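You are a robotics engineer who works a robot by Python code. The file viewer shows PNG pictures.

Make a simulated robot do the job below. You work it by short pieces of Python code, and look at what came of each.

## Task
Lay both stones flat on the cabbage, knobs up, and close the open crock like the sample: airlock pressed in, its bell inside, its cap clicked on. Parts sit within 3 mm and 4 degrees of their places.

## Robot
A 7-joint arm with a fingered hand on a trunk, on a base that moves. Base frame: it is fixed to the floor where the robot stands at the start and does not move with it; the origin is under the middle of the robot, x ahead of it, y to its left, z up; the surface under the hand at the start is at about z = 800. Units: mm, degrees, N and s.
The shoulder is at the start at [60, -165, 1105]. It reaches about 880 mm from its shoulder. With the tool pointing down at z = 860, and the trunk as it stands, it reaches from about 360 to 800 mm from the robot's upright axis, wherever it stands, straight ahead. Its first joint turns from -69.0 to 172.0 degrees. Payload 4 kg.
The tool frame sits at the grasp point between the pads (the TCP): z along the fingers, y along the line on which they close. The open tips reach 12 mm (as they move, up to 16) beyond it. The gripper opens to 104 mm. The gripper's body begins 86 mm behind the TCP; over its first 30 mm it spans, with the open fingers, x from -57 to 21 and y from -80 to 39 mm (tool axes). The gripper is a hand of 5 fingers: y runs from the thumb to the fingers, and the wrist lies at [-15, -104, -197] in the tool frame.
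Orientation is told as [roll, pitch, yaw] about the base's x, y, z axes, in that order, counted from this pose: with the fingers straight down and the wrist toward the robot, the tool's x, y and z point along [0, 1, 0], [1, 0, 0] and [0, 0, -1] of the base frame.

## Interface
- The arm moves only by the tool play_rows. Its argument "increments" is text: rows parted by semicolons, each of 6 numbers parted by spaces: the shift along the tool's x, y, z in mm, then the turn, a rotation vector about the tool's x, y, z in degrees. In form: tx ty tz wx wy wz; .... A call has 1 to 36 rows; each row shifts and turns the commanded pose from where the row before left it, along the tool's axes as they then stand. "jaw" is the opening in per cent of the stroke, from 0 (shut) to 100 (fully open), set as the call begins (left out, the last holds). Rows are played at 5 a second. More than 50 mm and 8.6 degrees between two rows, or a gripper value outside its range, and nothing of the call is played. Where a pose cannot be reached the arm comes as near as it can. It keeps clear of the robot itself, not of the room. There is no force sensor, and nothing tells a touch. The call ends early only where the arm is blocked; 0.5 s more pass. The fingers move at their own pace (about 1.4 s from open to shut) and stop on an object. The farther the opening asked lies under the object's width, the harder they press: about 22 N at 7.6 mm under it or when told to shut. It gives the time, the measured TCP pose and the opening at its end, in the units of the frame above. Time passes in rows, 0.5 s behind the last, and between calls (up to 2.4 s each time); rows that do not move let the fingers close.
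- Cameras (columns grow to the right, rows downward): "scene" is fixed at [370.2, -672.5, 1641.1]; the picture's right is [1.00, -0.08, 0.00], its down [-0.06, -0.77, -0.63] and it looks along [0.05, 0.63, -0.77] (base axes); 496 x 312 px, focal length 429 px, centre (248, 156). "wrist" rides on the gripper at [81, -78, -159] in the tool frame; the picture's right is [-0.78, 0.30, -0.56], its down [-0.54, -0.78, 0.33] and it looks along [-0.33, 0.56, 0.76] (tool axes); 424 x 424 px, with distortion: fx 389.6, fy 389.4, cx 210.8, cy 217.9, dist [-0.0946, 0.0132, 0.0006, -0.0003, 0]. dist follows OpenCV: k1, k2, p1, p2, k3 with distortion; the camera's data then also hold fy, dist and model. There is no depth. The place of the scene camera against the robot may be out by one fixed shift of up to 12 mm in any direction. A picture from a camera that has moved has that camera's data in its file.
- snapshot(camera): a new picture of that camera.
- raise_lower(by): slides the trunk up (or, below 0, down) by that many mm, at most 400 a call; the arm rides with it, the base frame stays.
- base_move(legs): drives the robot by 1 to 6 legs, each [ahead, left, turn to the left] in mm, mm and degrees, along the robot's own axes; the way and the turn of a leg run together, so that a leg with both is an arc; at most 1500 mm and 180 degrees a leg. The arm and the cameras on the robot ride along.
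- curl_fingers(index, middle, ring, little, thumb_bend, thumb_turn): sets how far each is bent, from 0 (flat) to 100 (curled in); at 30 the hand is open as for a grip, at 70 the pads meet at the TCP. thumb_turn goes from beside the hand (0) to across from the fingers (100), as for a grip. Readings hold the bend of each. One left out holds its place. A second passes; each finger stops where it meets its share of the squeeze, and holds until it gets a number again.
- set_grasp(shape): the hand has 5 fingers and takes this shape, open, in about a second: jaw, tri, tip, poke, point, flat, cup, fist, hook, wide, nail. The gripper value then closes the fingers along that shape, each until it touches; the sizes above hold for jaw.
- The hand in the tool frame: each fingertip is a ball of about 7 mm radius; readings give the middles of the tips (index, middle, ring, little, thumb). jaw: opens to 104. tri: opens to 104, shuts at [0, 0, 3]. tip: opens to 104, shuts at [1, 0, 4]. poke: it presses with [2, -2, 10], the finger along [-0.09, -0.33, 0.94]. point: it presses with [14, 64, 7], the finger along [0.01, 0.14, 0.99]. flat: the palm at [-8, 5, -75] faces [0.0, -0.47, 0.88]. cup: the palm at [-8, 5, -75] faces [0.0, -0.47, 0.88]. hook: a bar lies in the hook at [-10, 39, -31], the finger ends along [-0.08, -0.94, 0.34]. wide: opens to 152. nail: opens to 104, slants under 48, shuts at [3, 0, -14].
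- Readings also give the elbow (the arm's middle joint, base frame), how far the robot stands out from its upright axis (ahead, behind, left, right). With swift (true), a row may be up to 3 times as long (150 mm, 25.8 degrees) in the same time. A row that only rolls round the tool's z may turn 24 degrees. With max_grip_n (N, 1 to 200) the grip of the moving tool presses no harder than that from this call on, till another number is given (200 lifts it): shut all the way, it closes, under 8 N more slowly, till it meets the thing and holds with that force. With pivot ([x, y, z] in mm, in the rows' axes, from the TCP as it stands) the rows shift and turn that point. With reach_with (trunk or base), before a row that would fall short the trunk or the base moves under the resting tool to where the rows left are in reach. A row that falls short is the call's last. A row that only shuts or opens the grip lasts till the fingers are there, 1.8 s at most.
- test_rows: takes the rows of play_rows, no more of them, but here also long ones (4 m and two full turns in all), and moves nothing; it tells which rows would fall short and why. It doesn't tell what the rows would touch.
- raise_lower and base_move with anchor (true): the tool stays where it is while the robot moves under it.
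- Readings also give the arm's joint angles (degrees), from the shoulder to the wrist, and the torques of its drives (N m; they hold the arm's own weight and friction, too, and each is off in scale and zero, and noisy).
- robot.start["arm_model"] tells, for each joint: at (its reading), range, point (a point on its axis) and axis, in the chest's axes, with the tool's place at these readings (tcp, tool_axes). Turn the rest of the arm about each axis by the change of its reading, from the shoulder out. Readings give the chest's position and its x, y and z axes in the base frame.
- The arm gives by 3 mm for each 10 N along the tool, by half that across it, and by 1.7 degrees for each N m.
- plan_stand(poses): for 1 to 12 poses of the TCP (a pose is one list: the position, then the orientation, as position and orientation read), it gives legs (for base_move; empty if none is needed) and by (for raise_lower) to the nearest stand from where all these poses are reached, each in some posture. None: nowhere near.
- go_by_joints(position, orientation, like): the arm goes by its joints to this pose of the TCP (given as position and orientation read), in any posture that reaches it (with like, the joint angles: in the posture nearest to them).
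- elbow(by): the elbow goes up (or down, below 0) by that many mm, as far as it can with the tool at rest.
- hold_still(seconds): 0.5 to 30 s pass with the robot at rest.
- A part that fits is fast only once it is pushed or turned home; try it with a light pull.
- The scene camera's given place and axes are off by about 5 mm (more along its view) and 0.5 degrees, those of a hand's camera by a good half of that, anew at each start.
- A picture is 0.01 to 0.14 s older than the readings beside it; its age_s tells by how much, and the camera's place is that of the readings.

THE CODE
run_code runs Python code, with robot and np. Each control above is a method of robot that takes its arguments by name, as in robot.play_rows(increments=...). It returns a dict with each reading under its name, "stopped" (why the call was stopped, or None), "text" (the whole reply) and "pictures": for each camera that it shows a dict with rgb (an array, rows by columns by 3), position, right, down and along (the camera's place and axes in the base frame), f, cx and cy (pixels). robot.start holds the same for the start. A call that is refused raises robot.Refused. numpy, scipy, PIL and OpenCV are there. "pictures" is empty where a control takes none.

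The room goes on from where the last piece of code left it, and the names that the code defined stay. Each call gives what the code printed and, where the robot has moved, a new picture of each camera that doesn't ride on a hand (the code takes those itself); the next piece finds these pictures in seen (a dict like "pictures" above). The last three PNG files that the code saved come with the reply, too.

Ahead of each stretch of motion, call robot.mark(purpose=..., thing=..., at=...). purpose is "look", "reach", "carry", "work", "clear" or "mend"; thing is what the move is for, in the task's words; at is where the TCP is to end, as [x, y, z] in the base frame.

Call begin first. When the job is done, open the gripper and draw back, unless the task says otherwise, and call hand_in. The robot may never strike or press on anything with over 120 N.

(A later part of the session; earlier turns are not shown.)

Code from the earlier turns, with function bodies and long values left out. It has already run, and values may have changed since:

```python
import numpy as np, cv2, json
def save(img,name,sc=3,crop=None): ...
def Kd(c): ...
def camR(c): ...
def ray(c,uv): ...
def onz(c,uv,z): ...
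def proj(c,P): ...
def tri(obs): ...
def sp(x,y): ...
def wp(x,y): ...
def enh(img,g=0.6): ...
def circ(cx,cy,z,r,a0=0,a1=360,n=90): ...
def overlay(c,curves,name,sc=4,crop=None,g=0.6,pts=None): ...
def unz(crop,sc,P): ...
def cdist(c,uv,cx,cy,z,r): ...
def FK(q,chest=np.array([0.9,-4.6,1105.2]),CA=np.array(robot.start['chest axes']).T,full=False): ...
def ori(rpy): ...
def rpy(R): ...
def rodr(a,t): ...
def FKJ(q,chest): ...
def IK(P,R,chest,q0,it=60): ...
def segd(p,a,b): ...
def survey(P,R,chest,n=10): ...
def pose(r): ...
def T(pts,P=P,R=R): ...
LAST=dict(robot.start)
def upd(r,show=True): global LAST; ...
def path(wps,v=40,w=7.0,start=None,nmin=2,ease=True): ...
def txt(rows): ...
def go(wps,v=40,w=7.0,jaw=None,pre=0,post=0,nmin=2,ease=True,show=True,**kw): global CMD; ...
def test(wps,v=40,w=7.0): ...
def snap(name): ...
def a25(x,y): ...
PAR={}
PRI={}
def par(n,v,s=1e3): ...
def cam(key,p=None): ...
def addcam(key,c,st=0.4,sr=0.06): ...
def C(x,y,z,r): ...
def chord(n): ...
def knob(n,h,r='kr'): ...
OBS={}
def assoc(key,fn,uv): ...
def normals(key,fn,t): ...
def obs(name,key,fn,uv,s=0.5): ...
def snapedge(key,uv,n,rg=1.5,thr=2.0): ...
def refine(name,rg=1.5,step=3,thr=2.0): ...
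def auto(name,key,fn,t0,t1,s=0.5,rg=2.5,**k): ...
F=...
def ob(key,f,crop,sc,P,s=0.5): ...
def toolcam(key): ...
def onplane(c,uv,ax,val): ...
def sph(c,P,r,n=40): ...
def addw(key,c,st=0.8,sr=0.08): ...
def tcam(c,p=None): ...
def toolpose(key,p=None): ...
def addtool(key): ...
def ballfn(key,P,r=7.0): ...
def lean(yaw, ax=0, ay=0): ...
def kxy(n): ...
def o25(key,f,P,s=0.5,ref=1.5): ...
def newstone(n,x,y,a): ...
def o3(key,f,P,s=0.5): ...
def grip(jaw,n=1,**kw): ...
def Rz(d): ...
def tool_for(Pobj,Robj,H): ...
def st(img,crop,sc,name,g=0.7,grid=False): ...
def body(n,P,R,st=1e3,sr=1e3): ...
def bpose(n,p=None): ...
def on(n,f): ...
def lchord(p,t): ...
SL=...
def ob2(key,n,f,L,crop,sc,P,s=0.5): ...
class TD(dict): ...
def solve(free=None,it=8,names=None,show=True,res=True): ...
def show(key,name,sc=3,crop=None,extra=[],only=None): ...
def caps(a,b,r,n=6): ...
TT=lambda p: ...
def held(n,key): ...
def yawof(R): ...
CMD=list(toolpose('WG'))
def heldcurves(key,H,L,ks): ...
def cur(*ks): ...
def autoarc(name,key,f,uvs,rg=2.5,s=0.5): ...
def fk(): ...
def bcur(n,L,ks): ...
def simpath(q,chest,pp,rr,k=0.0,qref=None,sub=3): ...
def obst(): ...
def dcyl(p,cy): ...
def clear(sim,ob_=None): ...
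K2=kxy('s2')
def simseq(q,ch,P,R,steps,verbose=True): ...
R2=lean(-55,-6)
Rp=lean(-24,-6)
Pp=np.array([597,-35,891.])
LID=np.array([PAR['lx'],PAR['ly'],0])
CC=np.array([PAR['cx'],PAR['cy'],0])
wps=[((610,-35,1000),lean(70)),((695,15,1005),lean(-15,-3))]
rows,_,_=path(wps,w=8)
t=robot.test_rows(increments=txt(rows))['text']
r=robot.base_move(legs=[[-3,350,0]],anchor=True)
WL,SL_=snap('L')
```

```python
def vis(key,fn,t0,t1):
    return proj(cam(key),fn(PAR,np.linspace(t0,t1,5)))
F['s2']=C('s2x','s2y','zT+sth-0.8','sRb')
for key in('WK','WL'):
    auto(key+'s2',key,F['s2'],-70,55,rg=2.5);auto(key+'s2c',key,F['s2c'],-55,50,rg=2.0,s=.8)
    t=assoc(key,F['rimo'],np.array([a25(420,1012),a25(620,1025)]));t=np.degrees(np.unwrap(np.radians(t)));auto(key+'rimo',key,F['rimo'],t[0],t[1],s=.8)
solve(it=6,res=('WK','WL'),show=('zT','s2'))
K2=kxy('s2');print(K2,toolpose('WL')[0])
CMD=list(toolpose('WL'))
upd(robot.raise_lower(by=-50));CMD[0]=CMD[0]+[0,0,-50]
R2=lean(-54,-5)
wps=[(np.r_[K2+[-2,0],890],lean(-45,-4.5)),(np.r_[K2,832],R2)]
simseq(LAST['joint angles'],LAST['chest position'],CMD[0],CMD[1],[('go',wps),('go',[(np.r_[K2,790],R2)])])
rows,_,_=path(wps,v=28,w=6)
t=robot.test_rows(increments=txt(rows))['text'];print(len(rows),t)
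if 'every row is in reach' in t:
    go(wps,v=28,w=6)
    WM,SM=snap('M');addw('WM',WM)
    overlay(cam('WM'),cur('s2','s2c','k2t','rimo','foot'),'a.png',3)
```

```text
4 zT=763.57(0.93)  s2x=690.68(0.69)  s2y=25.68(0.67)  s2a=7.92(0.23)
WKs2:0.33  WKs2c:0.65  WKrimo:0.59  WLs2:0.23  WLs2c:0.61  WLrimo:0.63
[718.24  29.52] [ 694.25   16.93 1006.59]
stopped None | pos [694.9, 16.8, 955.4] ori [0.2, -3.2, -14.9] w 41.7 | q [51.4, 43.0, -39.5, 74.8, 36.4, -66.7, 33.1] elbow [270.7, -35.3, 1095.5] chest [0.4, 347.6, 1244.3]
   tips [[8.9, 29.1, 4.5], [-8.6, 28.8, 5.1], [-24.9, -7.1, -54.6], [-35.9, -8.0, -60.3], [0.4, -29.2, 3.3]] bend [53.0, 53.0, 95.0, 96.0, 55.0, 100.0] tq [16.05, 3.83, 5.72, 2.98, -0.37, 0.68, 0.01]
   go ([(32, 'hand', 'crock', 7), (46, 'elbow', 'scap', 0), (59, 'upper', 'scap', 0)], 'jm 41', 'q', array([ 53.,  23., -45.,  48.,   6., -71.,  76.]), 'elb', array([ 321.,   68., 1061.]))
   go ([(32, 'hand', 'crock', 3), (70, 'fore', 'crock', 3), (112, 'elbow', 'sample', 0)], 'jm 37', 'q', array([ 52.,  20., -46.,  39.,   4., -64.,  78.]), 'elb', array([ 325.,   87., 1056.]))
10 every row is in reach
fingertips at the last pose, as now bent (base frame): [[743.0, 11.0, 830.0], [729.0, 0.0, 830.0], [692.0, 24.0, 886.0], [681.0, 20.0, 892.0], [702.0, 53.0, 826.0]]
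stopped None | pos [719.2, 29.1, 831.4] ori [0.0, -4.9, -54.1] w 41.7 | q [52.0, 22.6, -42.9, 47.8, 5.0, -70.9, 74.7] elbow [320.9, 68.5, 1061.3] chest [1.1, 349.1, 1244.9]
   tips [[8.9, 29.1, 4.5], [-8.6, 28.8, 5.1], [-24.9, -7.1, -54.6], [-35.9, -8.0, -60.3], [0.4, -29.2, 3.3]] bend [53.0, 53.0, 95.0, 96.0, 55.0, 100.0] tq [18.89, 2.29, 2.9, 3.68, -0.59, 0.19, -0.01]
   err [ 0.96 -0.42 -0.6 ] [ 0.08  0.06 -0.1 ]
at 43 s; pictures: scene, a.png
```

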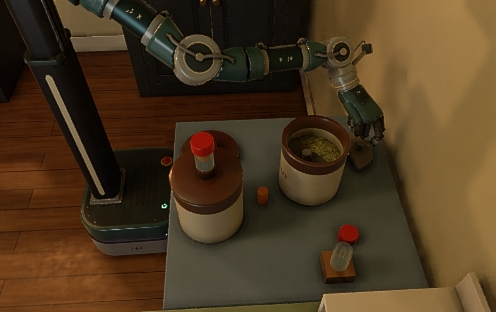

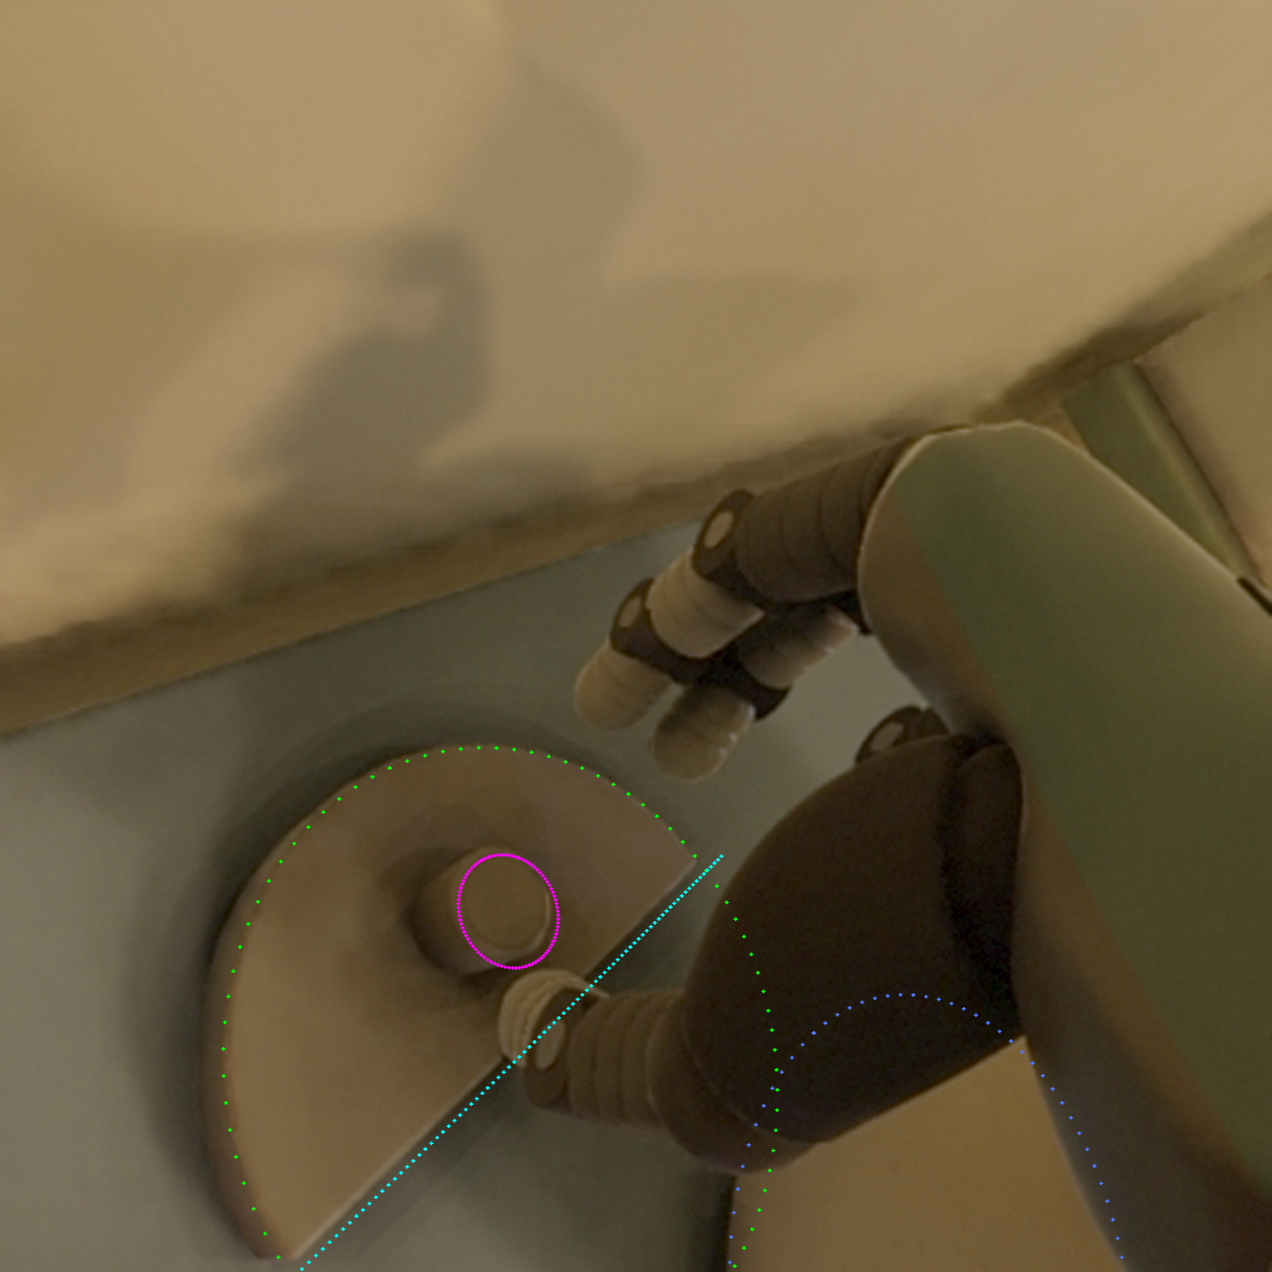

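```python
st(WM,(55,235,245,424),6,'a.png',0.7)
F['k2t2']=lambda p,t:C(*(np.array([p['s2x'],p['s2y']])+p['kd']*np.array([np.cos(np.radians(p['s2a'])),np.sin(np.radians(p['s2a']))])),'zT+sth+kh2','kr2')(p,t)
F['k2t2'].tr=(0,360);F['k2b']=knob('s2',0,'kn');F['s2b']=C('s2x','s2y','zT+0.5','sRb')
```

```text
at 43 s; pictures: a.png
```

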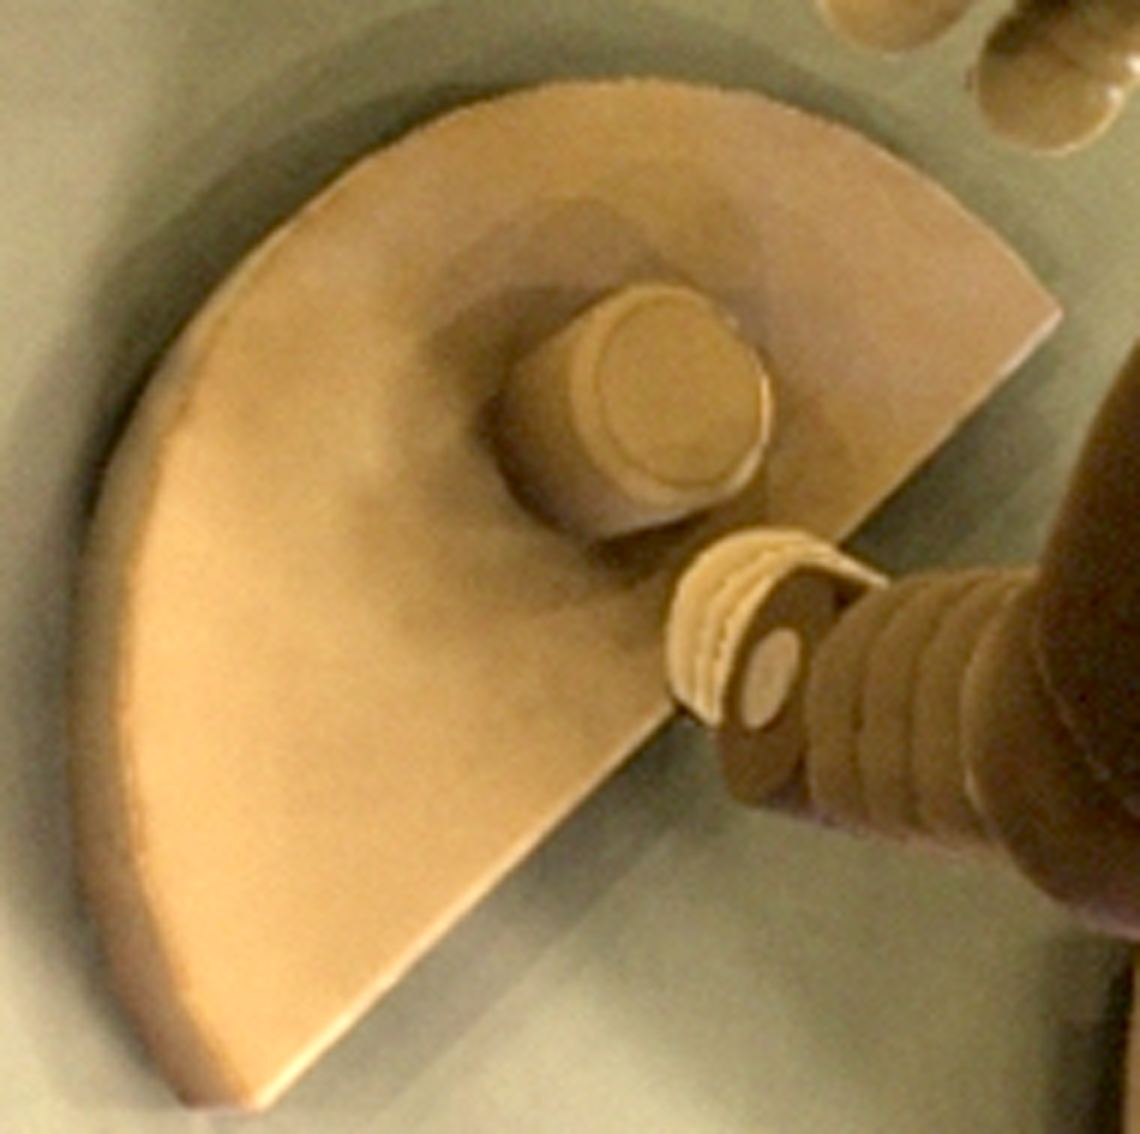

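```python
c=(55,235)
ob('WM','s2',c,6,[(300,210),(400,138),(520,92),(650,78),(800,112),(930,182),(1040,290)])
ob('WM','s2c',c,6,[(1040,337),(950,430),(860,520)]);obs('WMs2c2','WM',F['s2c'],unz(c,6,[(660,718),(540,840),(400,972),(280,1088)]))
ob('WM','s2b',c,6,[(100,500),(76,620),(72,780),(100,940),(165,1080)],.8)
ob('WM','k2t2',c,6,[(597,385),(615,325),(665,302),(720,330),(760,400),(745,460),(690,485),(630,455)])
ob('WM','k2t',c,6,[(600,305),(572,370),(585,445),(640,500),(700,505)])
ob('WM','k2b',c,6,[(510,375),(497,425),(525,495),(590,540)],.8)
o3('WM','foot',[(735,1185),(729,1220),(730,1260)])
solve(it=4,show=False)
for k in('WMs2','WMs2c','WMs2c2','WMs2b','WMfoot','WMk2t2'):refine(k,1.0)
solve(it=6,res=('WM',),show=('zT','s2','sth','k','h'))
K2=kxy('s2');print(K2,PAR['zT']+PAR['sth'],toolpose('WM')[0],CMD[0])
CMD=[toolpose('WM')[0],CMD[1]]
# in the first grasp the knob's axis passed the fingertips at tool (0.3, 0.3, 3)
PG2=np.r_[K2,PAR['zT']+PAR['sth']+10.5]-R2@np.array([0.3,0.4,3.0]);print(PG2)
go([(PG2+[0,0,22],R2),(PG2,R2)],v=10)
WN,SN=snap('N');addw('WN',WN)
overlay(cam('WN'),cur('s2','s2c','k2t','rimo','foot'),'a.png',4,(80,170,330,424))
```

```text
3 htx=0.45(0.43)  hrx=-0.20(0.07)  hty=1.87(0.47)  hry=0.08(0.06)  htz=-3.17(0.79)  hrz=0.18(0.08)  zT=762.33(0.84)  sth=13.97(0.40)  kd=28.21(0.17)  kr=10.84(0.04)  kh=19.57(0.21)  s2x=691.56(0.52)  s2y=25.64(0.51)  s2a=8.19(0.13)  kn=9.24(0.11)  kr2=9.14(0.05)  kh2=21.33(0.21)  h1x=574.86(0.41)  h1y=-52.79(0.56)  h1z=947.62(0.95)  h1rx=-2.62(0.26)  h1ry=-1.17(0.23)  h1rz=-2.98(0.29)
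WMs2:0.31  WMs2c:0.20  WMs2c2:0.10  WMs2b:0.77  WMk2t2:0.70  WMk2t:0.26  WMk2b:1.04  WMfoot:0.17
[719.48  29.66] 776.2964464764183 [718.38  29.98 834.05] [718.24  29.52 832.  ]
[718.85  30.02 789.75]
stopped None | pos [720.8, 30.4, 791.9] ori [0.3, -4.7, -54.0] w 42.6 | q [52.4, 18.7, -43.2, 37.3, 3.1, -63.0, 76.3] elbow [327.9, 90.3, 1057.7] chest [-0.3, 349.7, 1245.2]
   tips [[8.9, 29.1, 4.5], [-8.6, 28.8, 5.1], [-24.9, -7.1, -54.6], [-35.9, -8.0, -60.3], [-1.5, -30.5, 2.3]] bend [53.0, 53.0, 95.0, 96.0, 53.0, 100.0] tq [14.66, 0.19, 1.68, 1.35, -0.06, 0.15, -0.13]
   err [1.95 0.38 2.15] [ 0.42 -0.07  0.03]
at 45 s; pictures: scene, a.png
```

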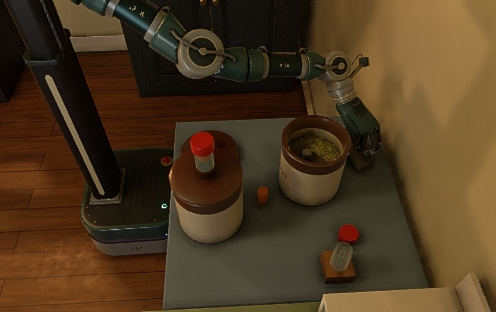

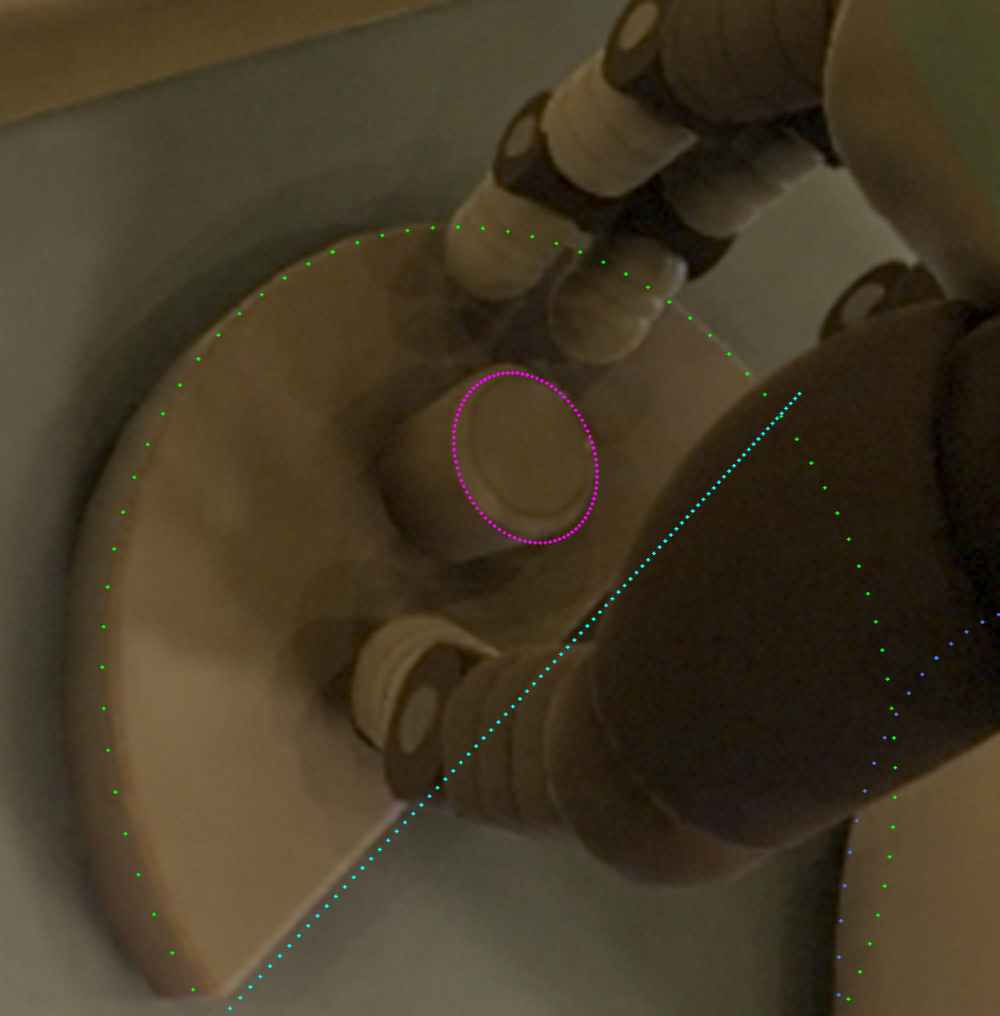

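```python
go([(CMD[0]+[-0.3,0,3.2],CMD[1])],nmin=1,ease=False,jaw=0,max_grip_n=16,post=5)
WO,SO=snap('O');addw('WO',WO)
overlay(cam('WO'),cur('s2','s2c','k2t','rimo','foot'),'a.png',4,(80,170,330,424));st(WO,(80,190,300,424),5,'b.png')
```

```text
stopped None | pos [721.4, 30.3, 791.5] ori [0.3, -4.8, -54.0] w 10.4 | q [52.1, 18.9, -43.3, 38.0, 2.9, -63.5, 76.5] elbow [320.7, 91.3, 1058.4] chest [1.1, 348.0, 1245.1]
   tips [[8.7, 11.5, 4.4], [-9.3, 12.3, 3.2], [-25.1, -6.7, -60.0], [-36.6, -7.8, -64.2], [0.1, -16.3, 2.4]] bend [66.0, 67.0, 97.0, 98.0, 64.0, 100.0] tq [16.96, 1.14, 1.56, 2.96, -0.47, -0.25, -0.06]
   err [ 2.85  0.28 -1.45] [ 0.34 -0.12  0.03]
at 47 s; pictures: scene, a.png, b.png
```

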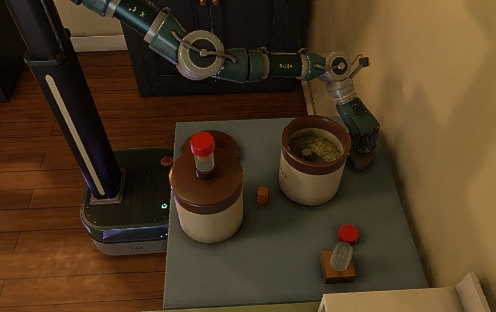

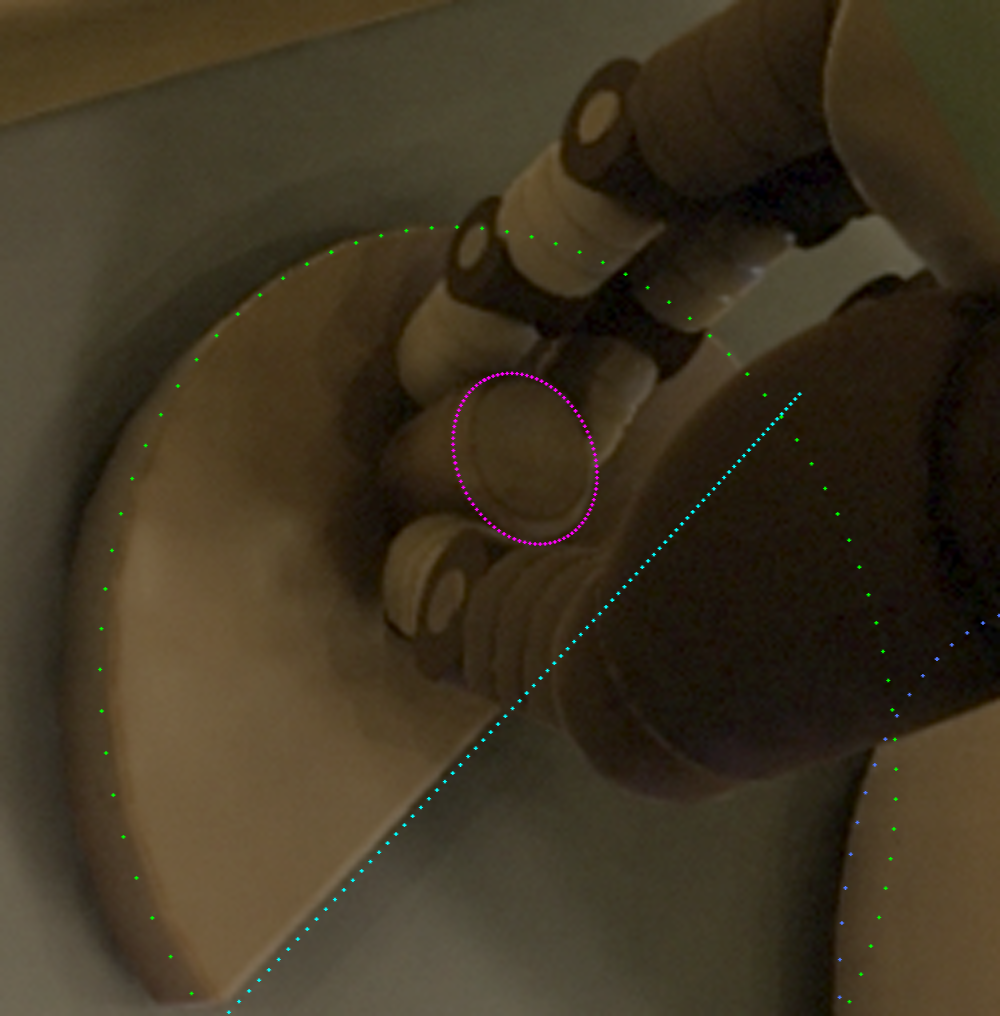

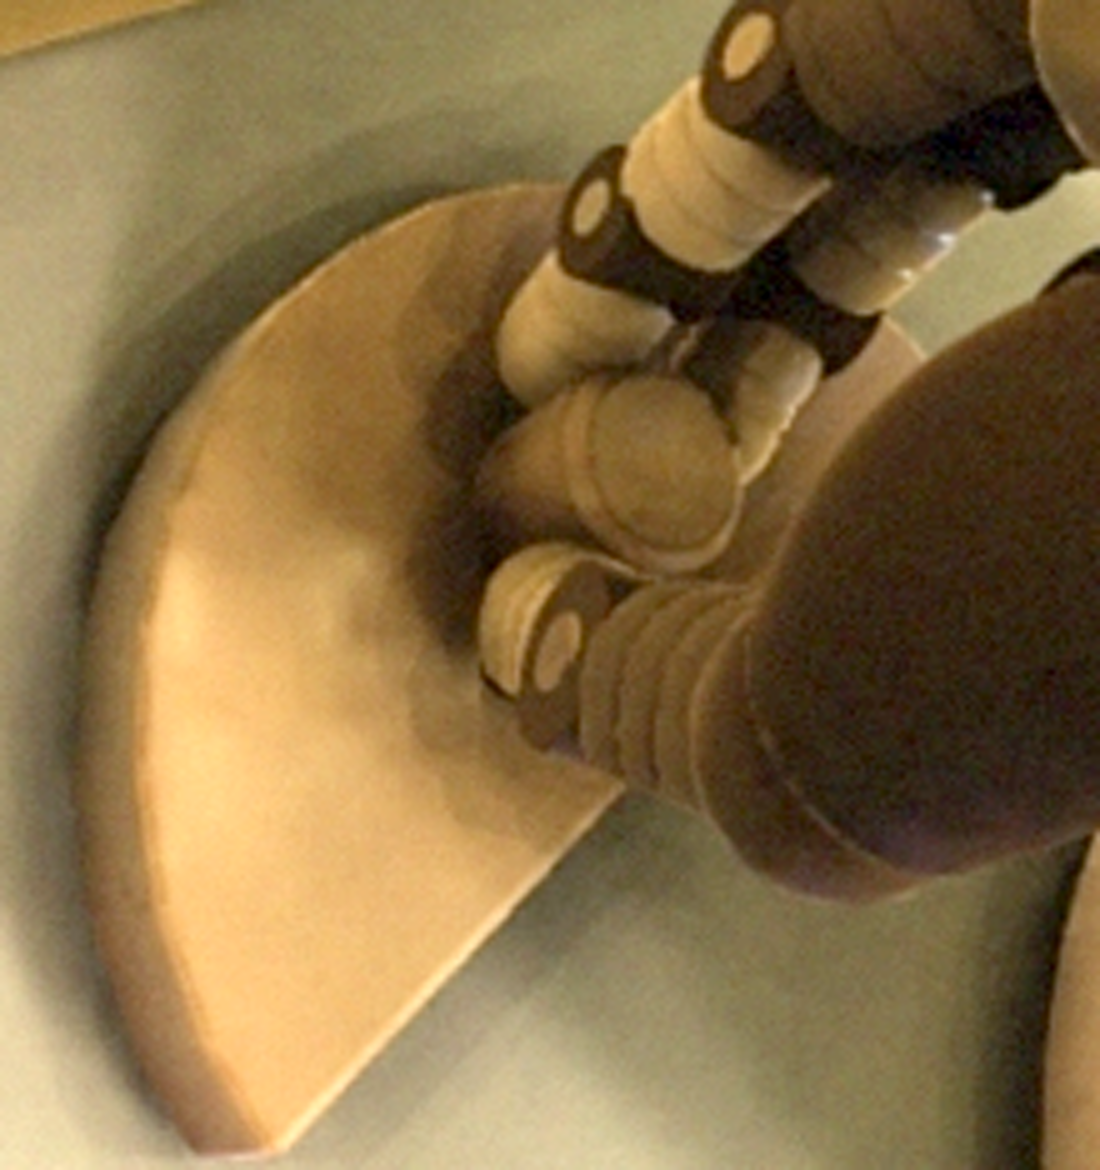

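```python
c=(80,190)
for key in('WO',):
    ob(key,'s2',c,5,[(250,330),(330,262),(430,208),(540,184)]);ob(key,'s2c',c,5,[(610,797),(500,912),(400,1025),(300,1135)])
    ob(key,'s2b',c,5,[(100,570),(79,700),(85,880),(125,1030),(185,1140)],.8)
    ob(key,'k2t2',c,5,[(590,450),(603,398),(645,376),(700,395),(738,460),(725,525),(680,552),(620,520)]);ob(key,'k2t',c,5,[(585,385),(563,440),(580,510),(630,560),(690,570)])
    ob(key,'foot',c,5,[(1092,850),(1055,940),(1042,1040),(1045,1140)])
solve(it=3,show=False)
for k in('WOs2','WOs2c','WOfoot'):refine(k,1.0)
PRI['q1rx']=(0,.3);PRI['q1ry']=(0,.3)
solve(it=6,res=('WO','WJq'),show=('zT','s2','sth','k','ht','hr','q1','cx','cy','cH','cC'))
Pt,Rt=toolpose('WO');print(Pt,CMD[0])
HS2=(Rt.T@(np.array([PAR['s2x'],PAR['s2y'],PAR['zT']+PAR['sth']])-Pt),Rt.T@Rz(PAR['s2a']));print(HS2[0])
CMD=[Pt,CMD[1]]
Y2=yawof(bpose('q1')[1])+180
Ph,Rh=tool_for([PAR['cx'],PAR['cy'],PAR['zT']+PAR['cH']+14+PAR['sth']],Rz(Y2),HS2);print(Ph,rpy(Rh))
wps=[(CMD[0]+[0,0,30],CMD[1]),(CMD[0]+[-2,2,120],CMD[1]),((682,12,968),lean(-46,-5)),(Ph+[14,8,8],lean(-28,-5)),(Ph,Rh)]
simseq(LAST['joint angles'],LAST['chest position'],CMD[0],CMD[1],[('go',wps),('go',[(Ph-[0,0,72],Rh)])])
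rows,_,_=path(wps,v=32,w=6)
t=robot.test_rows(increments=txt(rows))['text'];print(len(rows),t)
if 'every row is in reach' in t:
    robot.mark(purpose='carry',thing='far stone',at=(Ph-[0,0,71]).round().tolist())
    go(wps,v=32,w=6)
    WP,SP=snap('P');addw('WP',WP)
    st(WP,(40,170,320,424),4,'a.png');save(enh(SP),'b.png',8,(265,85,385,205))
```

```text
3 htx=0.48(0.42)  hrx=-0.20(0.07)  hty=1.88(0.46)  hry=0.08(0.06)  htz=-3.47(0.78)  hrz=0.18(0.07)  zT=762.24(0.80)  cx=575.49(0.32)  cy=-53.65(0.37)  cH=157.58(0.61)  cC=98.15(0.71)  sth=13.85(0.37)  kd=28.20(0.16)  kr=10.84(0.04)  kh=19.65(0.19)  s2x=691.79(0.45)  s2y=25.43(0.44)  s2a=8.13(0.12)  kn=9.24(0.10)  kr2=9.14(0.04)  kh2=21.47(0.19)  q1x=577.41(0.42)  q1y=-50.90(0.80)  q1z=872.68(1.44)  q1rx=-0.39(0.27)  q1ry=0.25(0.20)  q1rz=0.42(0.22)
WJq1top:0.81  WJq1ch:0.75  WJq1kt2:0.58  WOs2:0.30  WOs2c:0.13  WOs2b:0.34  WOk2t2:0.44  WOk2t:0.24  WOfoot:0.13
[720.4   30.53 792.84] [718.55  30.02 792.95]
[-26.22 -14.04  15.5 ]
[597.26 -34.4  964.42] [  0.27  -4.8  -22.64]
   go ([(33, 'hand', 'crock', 0), (45, 'elbow', 'scap', 7), (58, 'upper', 'scap', 7)], 'jm 28', 'q', array([ 34.,  58., -29.,  97.,  36., -71.,  46.]), 'elb', array([ 179.,  -96., 1098.]))
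   go ([(-7, 'hand', 'crock', 3), (36, 'fore', 'scap', 3), (83, 'elbow', 'scap', 1)], 'jm 46', 'q', array([ 28.,  55., -31.,  92.,  30., -62.,  48.]), 'elb', array([ 171.,  -86., 1074.]))
12 every row is in reach
fingertips at the last pose, as now bent (base frame): [[609.0, -31.0, 959.0], [603.0, -48.0, 959.0], [575.0, -54.0, 1020.0], [569.0, -64.0, 1026.0], [581.0, -29.0, 957.0]]
stopped None | pos [595.4, -35.7, 962.3] ori [0.3, -5.1, -22.7] w 10.0 | q [34.6, 59.6, -31.3, 97.4, 35.8, -69.7, 47.9] elbow [175.0, -103.1, 1105.0] chest [1.0, 347.8, 1245.5]
   tips [[9.1, 9.5, 4.2], [-9.8, 11.7, 3.8], [-24.5, -4.5, -64.6], [-37.5, -5.2, -70.5], [-0.4, -16.0, 3.6]] bend [67.0, 66.0, 100.0, 100.0, 64.0, 100.0] tq [13.39, 8.54, 8.52, 2.98, -0.66, 0.77, 0.11]
   err [-1.86 -1.3  -2.12] [-0.08 -0.29 -0.05]
at 50 s; pictures: scene, a.png, b.png
```

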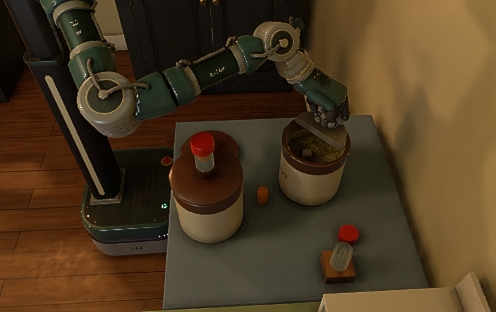

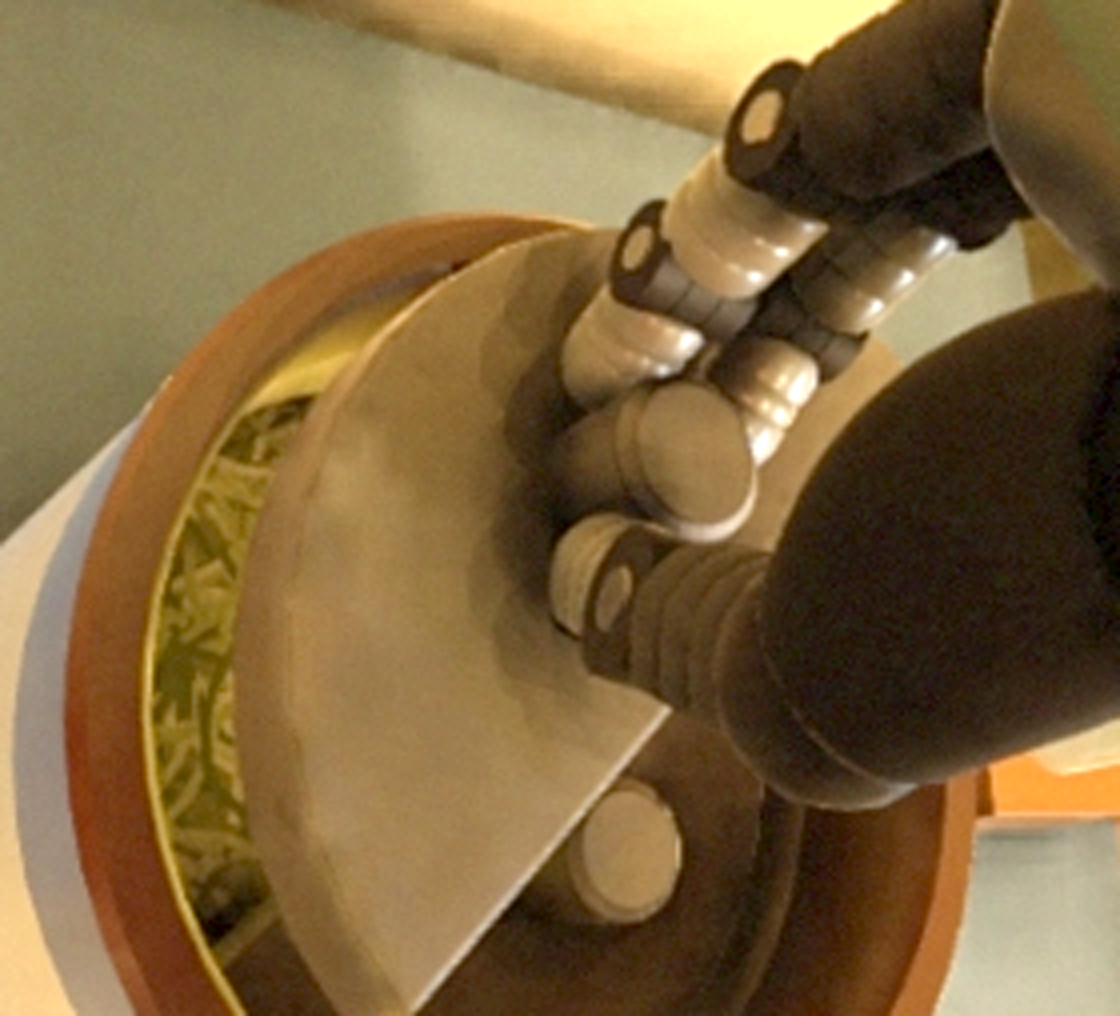

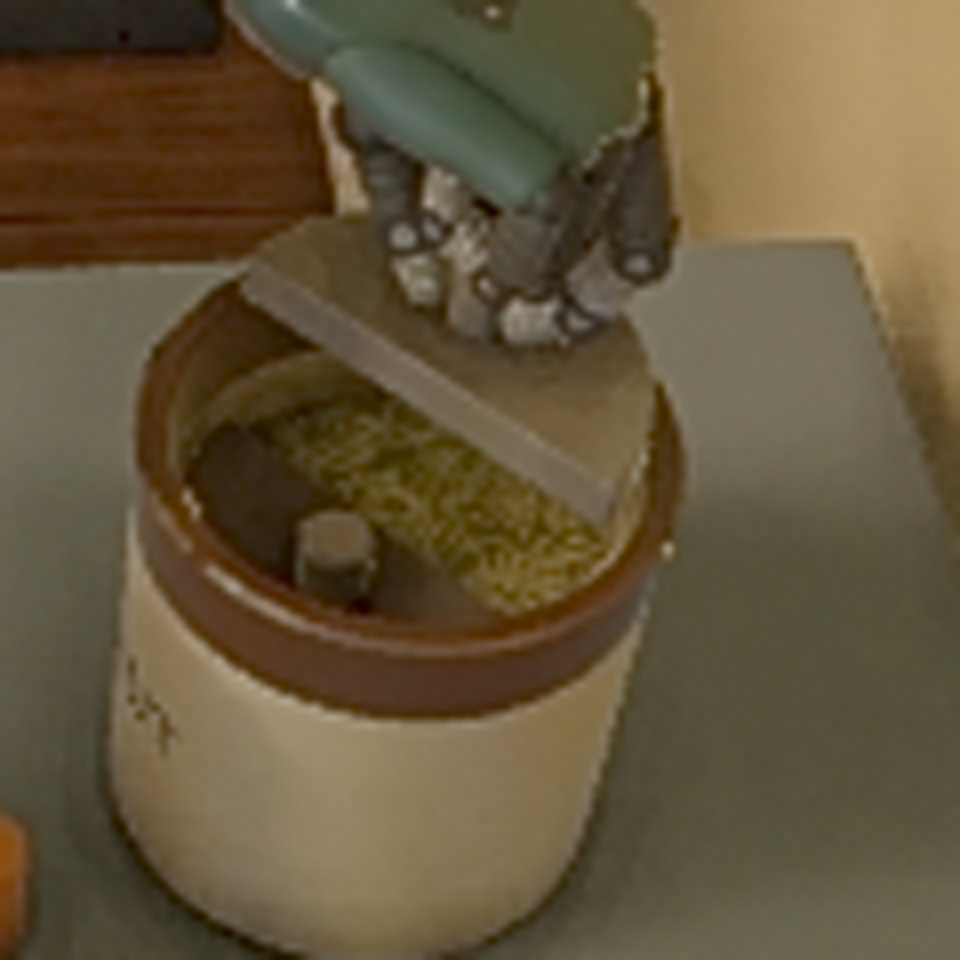

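```python
addcam('SP',SP)
Pg,Rg=toolpose('WP');body('h2',Pg+Rg@HS2[0],Rg@HS2[1])
def lchb(p,t): return np.c_[np.full(len(t),p['ste']),t,np.full(len(t),-p['sth'])]
lchb.tr=(-70,70);SL['chb']=lchb
c=(40,170)
ob2('WP','h2','top',SL,c,4,[(395,320),(440,280),(500,248),(570,230),(605,229)])
ob2('WP','h2','bot',SL,c,4,[(300,425),(255,520),(233,660),(243,790),(280,900),(335,1005)])
ob2('WP','h2','ch',SL,c,4,[(665,715),(590,810),(500,915),(420,1005)])
ob2('WP','h2','kt2',SL,c,4,[(637,440),(648,398),(682,381),(725,398),(753,455),(742,505),(705,524),(658,495)])
ob2('WP','h2','kt',SL,c,4,[(630,395),(616,435),(628,490),(670,530),(715,540),(748,515)])
ob2('WP','q1','kt2',SL,c,4,[(582,850),(600,805),(635,790),(668,810),(681,855),(665,898),(630,913),(595,895)])
ob2('WP','q1','top',SL,c,4,[(764,810),(757,880),(740,950),(712,1005)],1)
ob2('WP','q1','ch',SL,c,4,[(228,967),(250,945),(275,920)],1)
ob('WP','band',c,4,[(100,460),(45,570),(14,720),(25,880),(70,1005)])
ob('WP','rimo',c,4,[(200,345),(290,268),(400,222),(500,213),(580,223)],.8);obs('WPrimo2','WP',F['rimo'],unz(c,4,[(975,835),(962,910),(935,1005)]),.8)
ob('WP','rimi',c,4,[(215,440),(165,560),(142,700),(160,840),(200,950),(232,1008)],.8)
c=(265,85)
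ob2('SP','h2','ch',SL,c,8,[(265,263),(380,333),(500,412),(605,487)],.7);ob2('SP','h2','chb',SL,c,8,[(250,302),(380,383),(500,462),(595,525)])
ob2('SP','h2','top',SL,c,8,[(270,240),(320,217),(365,213)],.7);
ob2('SP','q1','kt2',SL,c,8,[(302,535),(318,513),(345,511),(368,528),(365,552),(338,562),(312,553)],.7)
ob2('SP','q1','ch',SL,c,8,[(255,432),(300,472),(400,538),(490,607)],.7)
solve(it=5,show=False)
for k in OBS:
    if k[:2] in('WP','SP') and k not in('WPrimi','WPq1top','WPq1ch','SPq1kt2','WPq1kt2','WPh2kt2','SPq1ch'): refine(k,1.0)
solve(it=8,res=('WP','SP','WJq'),show=('zT','sth','ste','ht','hr','q1','h2','cx','cy','cH','cC','cRi'))
for n in('q1','h2'): P,R=bpose(n);print(n,P,R[:,2],yawof(R))
print(toolpose('WP')[0],CMD[0])
show('WP','a.png',4,(40,170,320,424));show('SP','b.png',8,(265,85,385,205))
```

```text
2 htx=0.40(0.42)  hrx=-0.17(0.07)  hty=1.97(0.45)  hry=0.08(0.06)  htz=-3.57(0.75)  hrz=0.16(0.07)  zT=761.87(0.77)  cx=575.52(0.31)  cy=-53.51(0.32)  cH=157.78(0.54)  cRi=65.92(0.17)  cC=98.31(0.65)  ste=1.49(0.11)  sth=14.46(0.29)  q1x=576.34(0.34)  q1y=-53.57(0.35)  q1z=877.32(0.73)  q1rx=-0.96(0.19)  q1ry=0.13(0.19)  q1rz=0.13(0.18)  h2x=575.09(0.33)  h2y=-56.18(0.40)  h2z=946.46(0.76)  h2rx=0.92(0.31)  h2ry=0.46(0.22)  h2rz=2.26(0.17)
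WJq1top:0.76  WJq1ch:0.76  WJq1kt2:0.57  WPh2top:0.34  WPh2bot:0.42  WPh2ch:0.08  WPh2kt2:0.24  WPh2kt:0.26  WPq1kt2:0.40  WPq1top:1.23  WPq1ch:0.45  WPband:0.15  WPrimo:0.57  WPrimo2:0.14  WPrimi:0.41  SPh2ch:0.87  SPh2chb:0.36  SPh2top:0.23  SPq1kt2:0.41  SPq1ch:0.33
q1 [576.34 -53.57 877.32] [0.   0.02 1.  ] -140.78363756526088
h2 [575.09 -56.18 946.46] [ 0.   -0.01  1.  ] 41.69323868912818
[596.27 -35.72 963.48] [597.26 -34.4  964.42]
at 50 s; pictures: a.png, b.png
```

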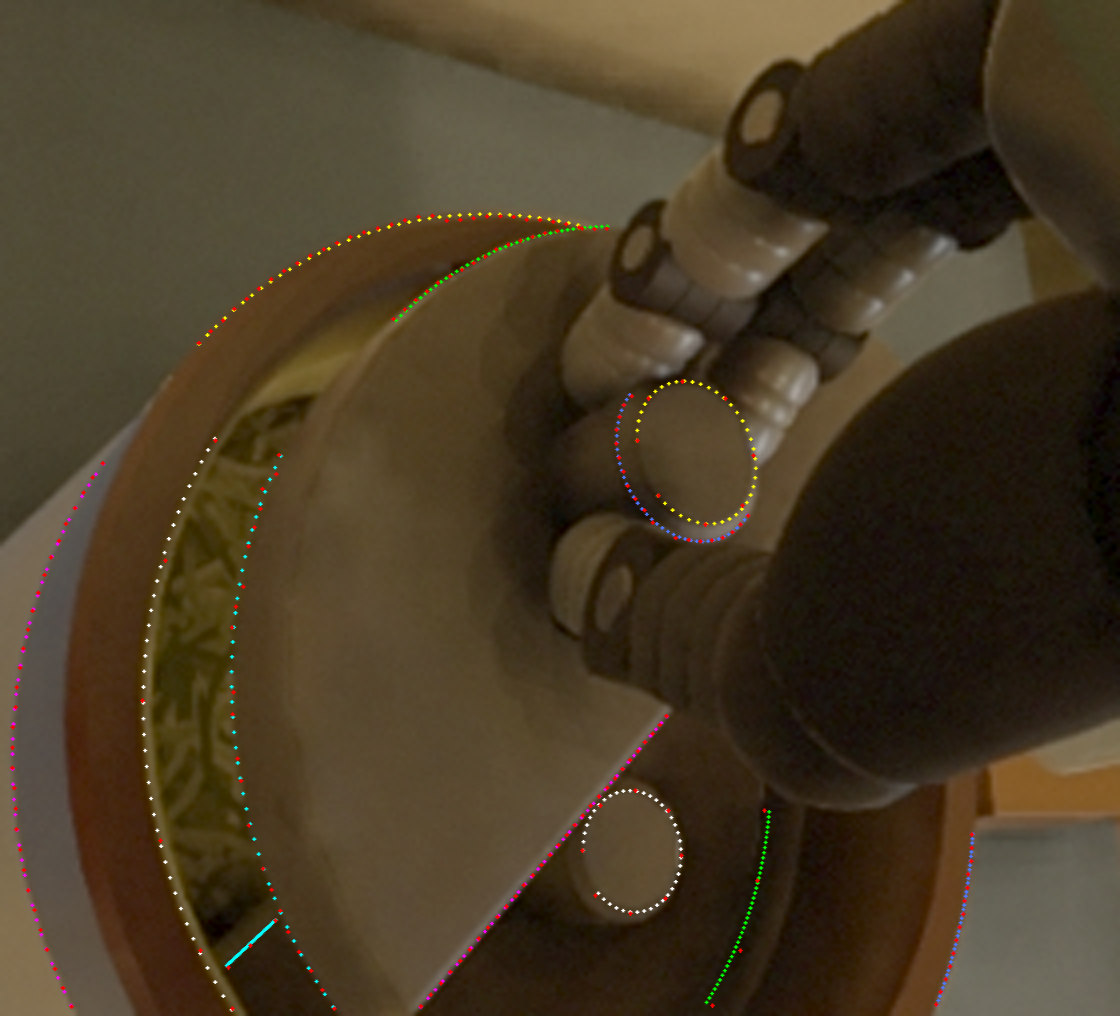

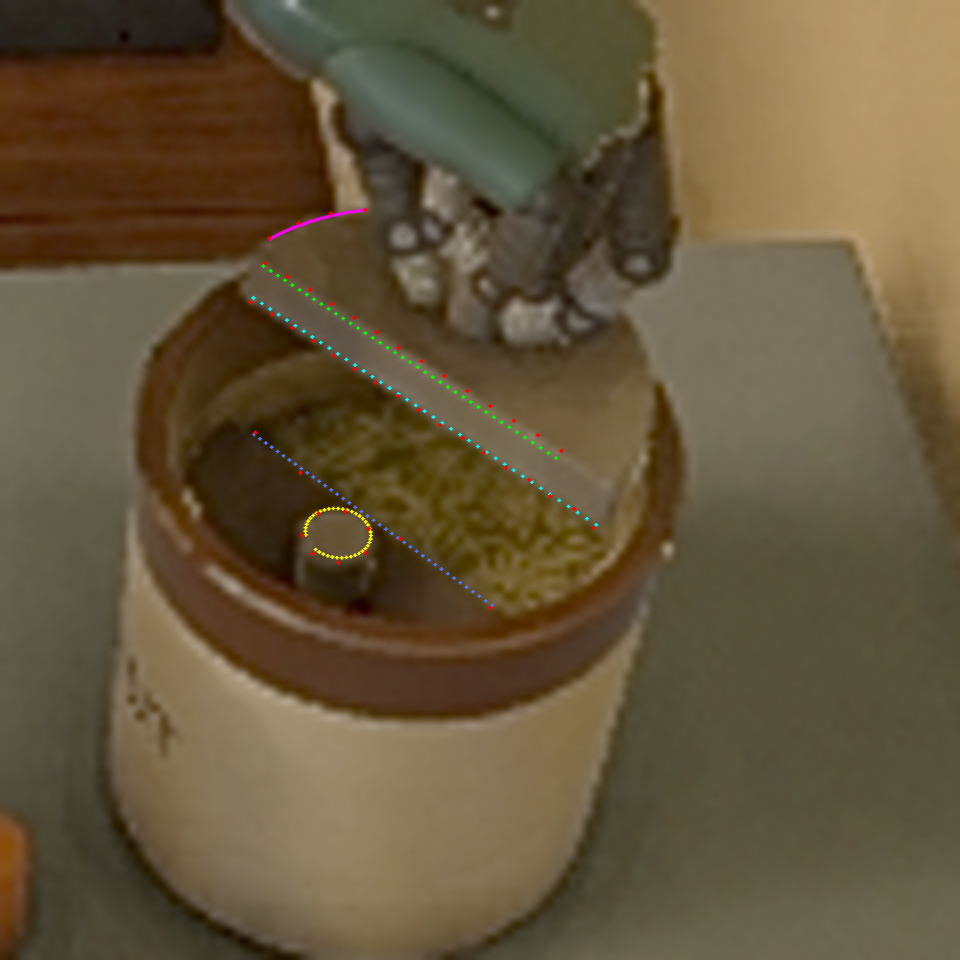

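```python
HS2=held('h2','WP');CMD=list(toolpose('WP'))
Y2=yawof(bpose('q1')[1])+180+0.3;u=Rz(Y2)[:,0]
C2=np.array([PAR['cx'],PAR['cy'],0])+0.6*u;zq=PAR['q1z']
p1=tool_for(C2+[0,0,PAR['zT']+PAR['cH']+PAR['sth']+4],Rz(Y2),HS2);p2=tool_for(C2+[0,0,zq+9],Rz(Y2),HS2)
print(p1[0],p2[0],rpy(p2[1]))
go([p1,p2],v=9,w=1.5)
WQ,SQ=snap('Q');addw('WQ',WQ)
overlay(cam('WQ'),heldcurves('WQ',HS2,SL,('top','ch','kt2'))+cur('rimi','rimo')+bcur('q1',SL,('ch','kt2')),'a.png',4,(60,120,360,424),g=0.45);save(enh(SQ,.5),'b.png',8,(265,95,385,215))
```

```text
[597.9  -33.25 954.87] [597.9  -33.25 903.08] [ -0.42  -5.65 -24.81]
stopped None | pos [597.8, -32.7, 900.0] ori [-0.3, -5.1, -24.9] w 9.9 | q [30.3, 55.7, -33.2, 93.4, 28.6, -65.3, 52.1] elbow [171.7, -88.1, 1079.7] chest [1.1, 347.9, 1245.5]
   tips [[9.1, 9.5, 4.2], [-9.8, 11.7, 3.8], [-24.5, -4.5, -64.6], [-37.5, -5.2, -70.5], [-0.4, -16.0, 3.6]] bend [67.0, 66.0, 100.0, 100.0, 64.0, 100.0] tq [13.6, 8.98, 8.05, 3.64, -0.71, 0.58, 0.1]
   err [-0.1   0.55 -3.08] [ 0.34  0.44 -0.07]
at 52 s; pictures: scene, a.png, b.png
```

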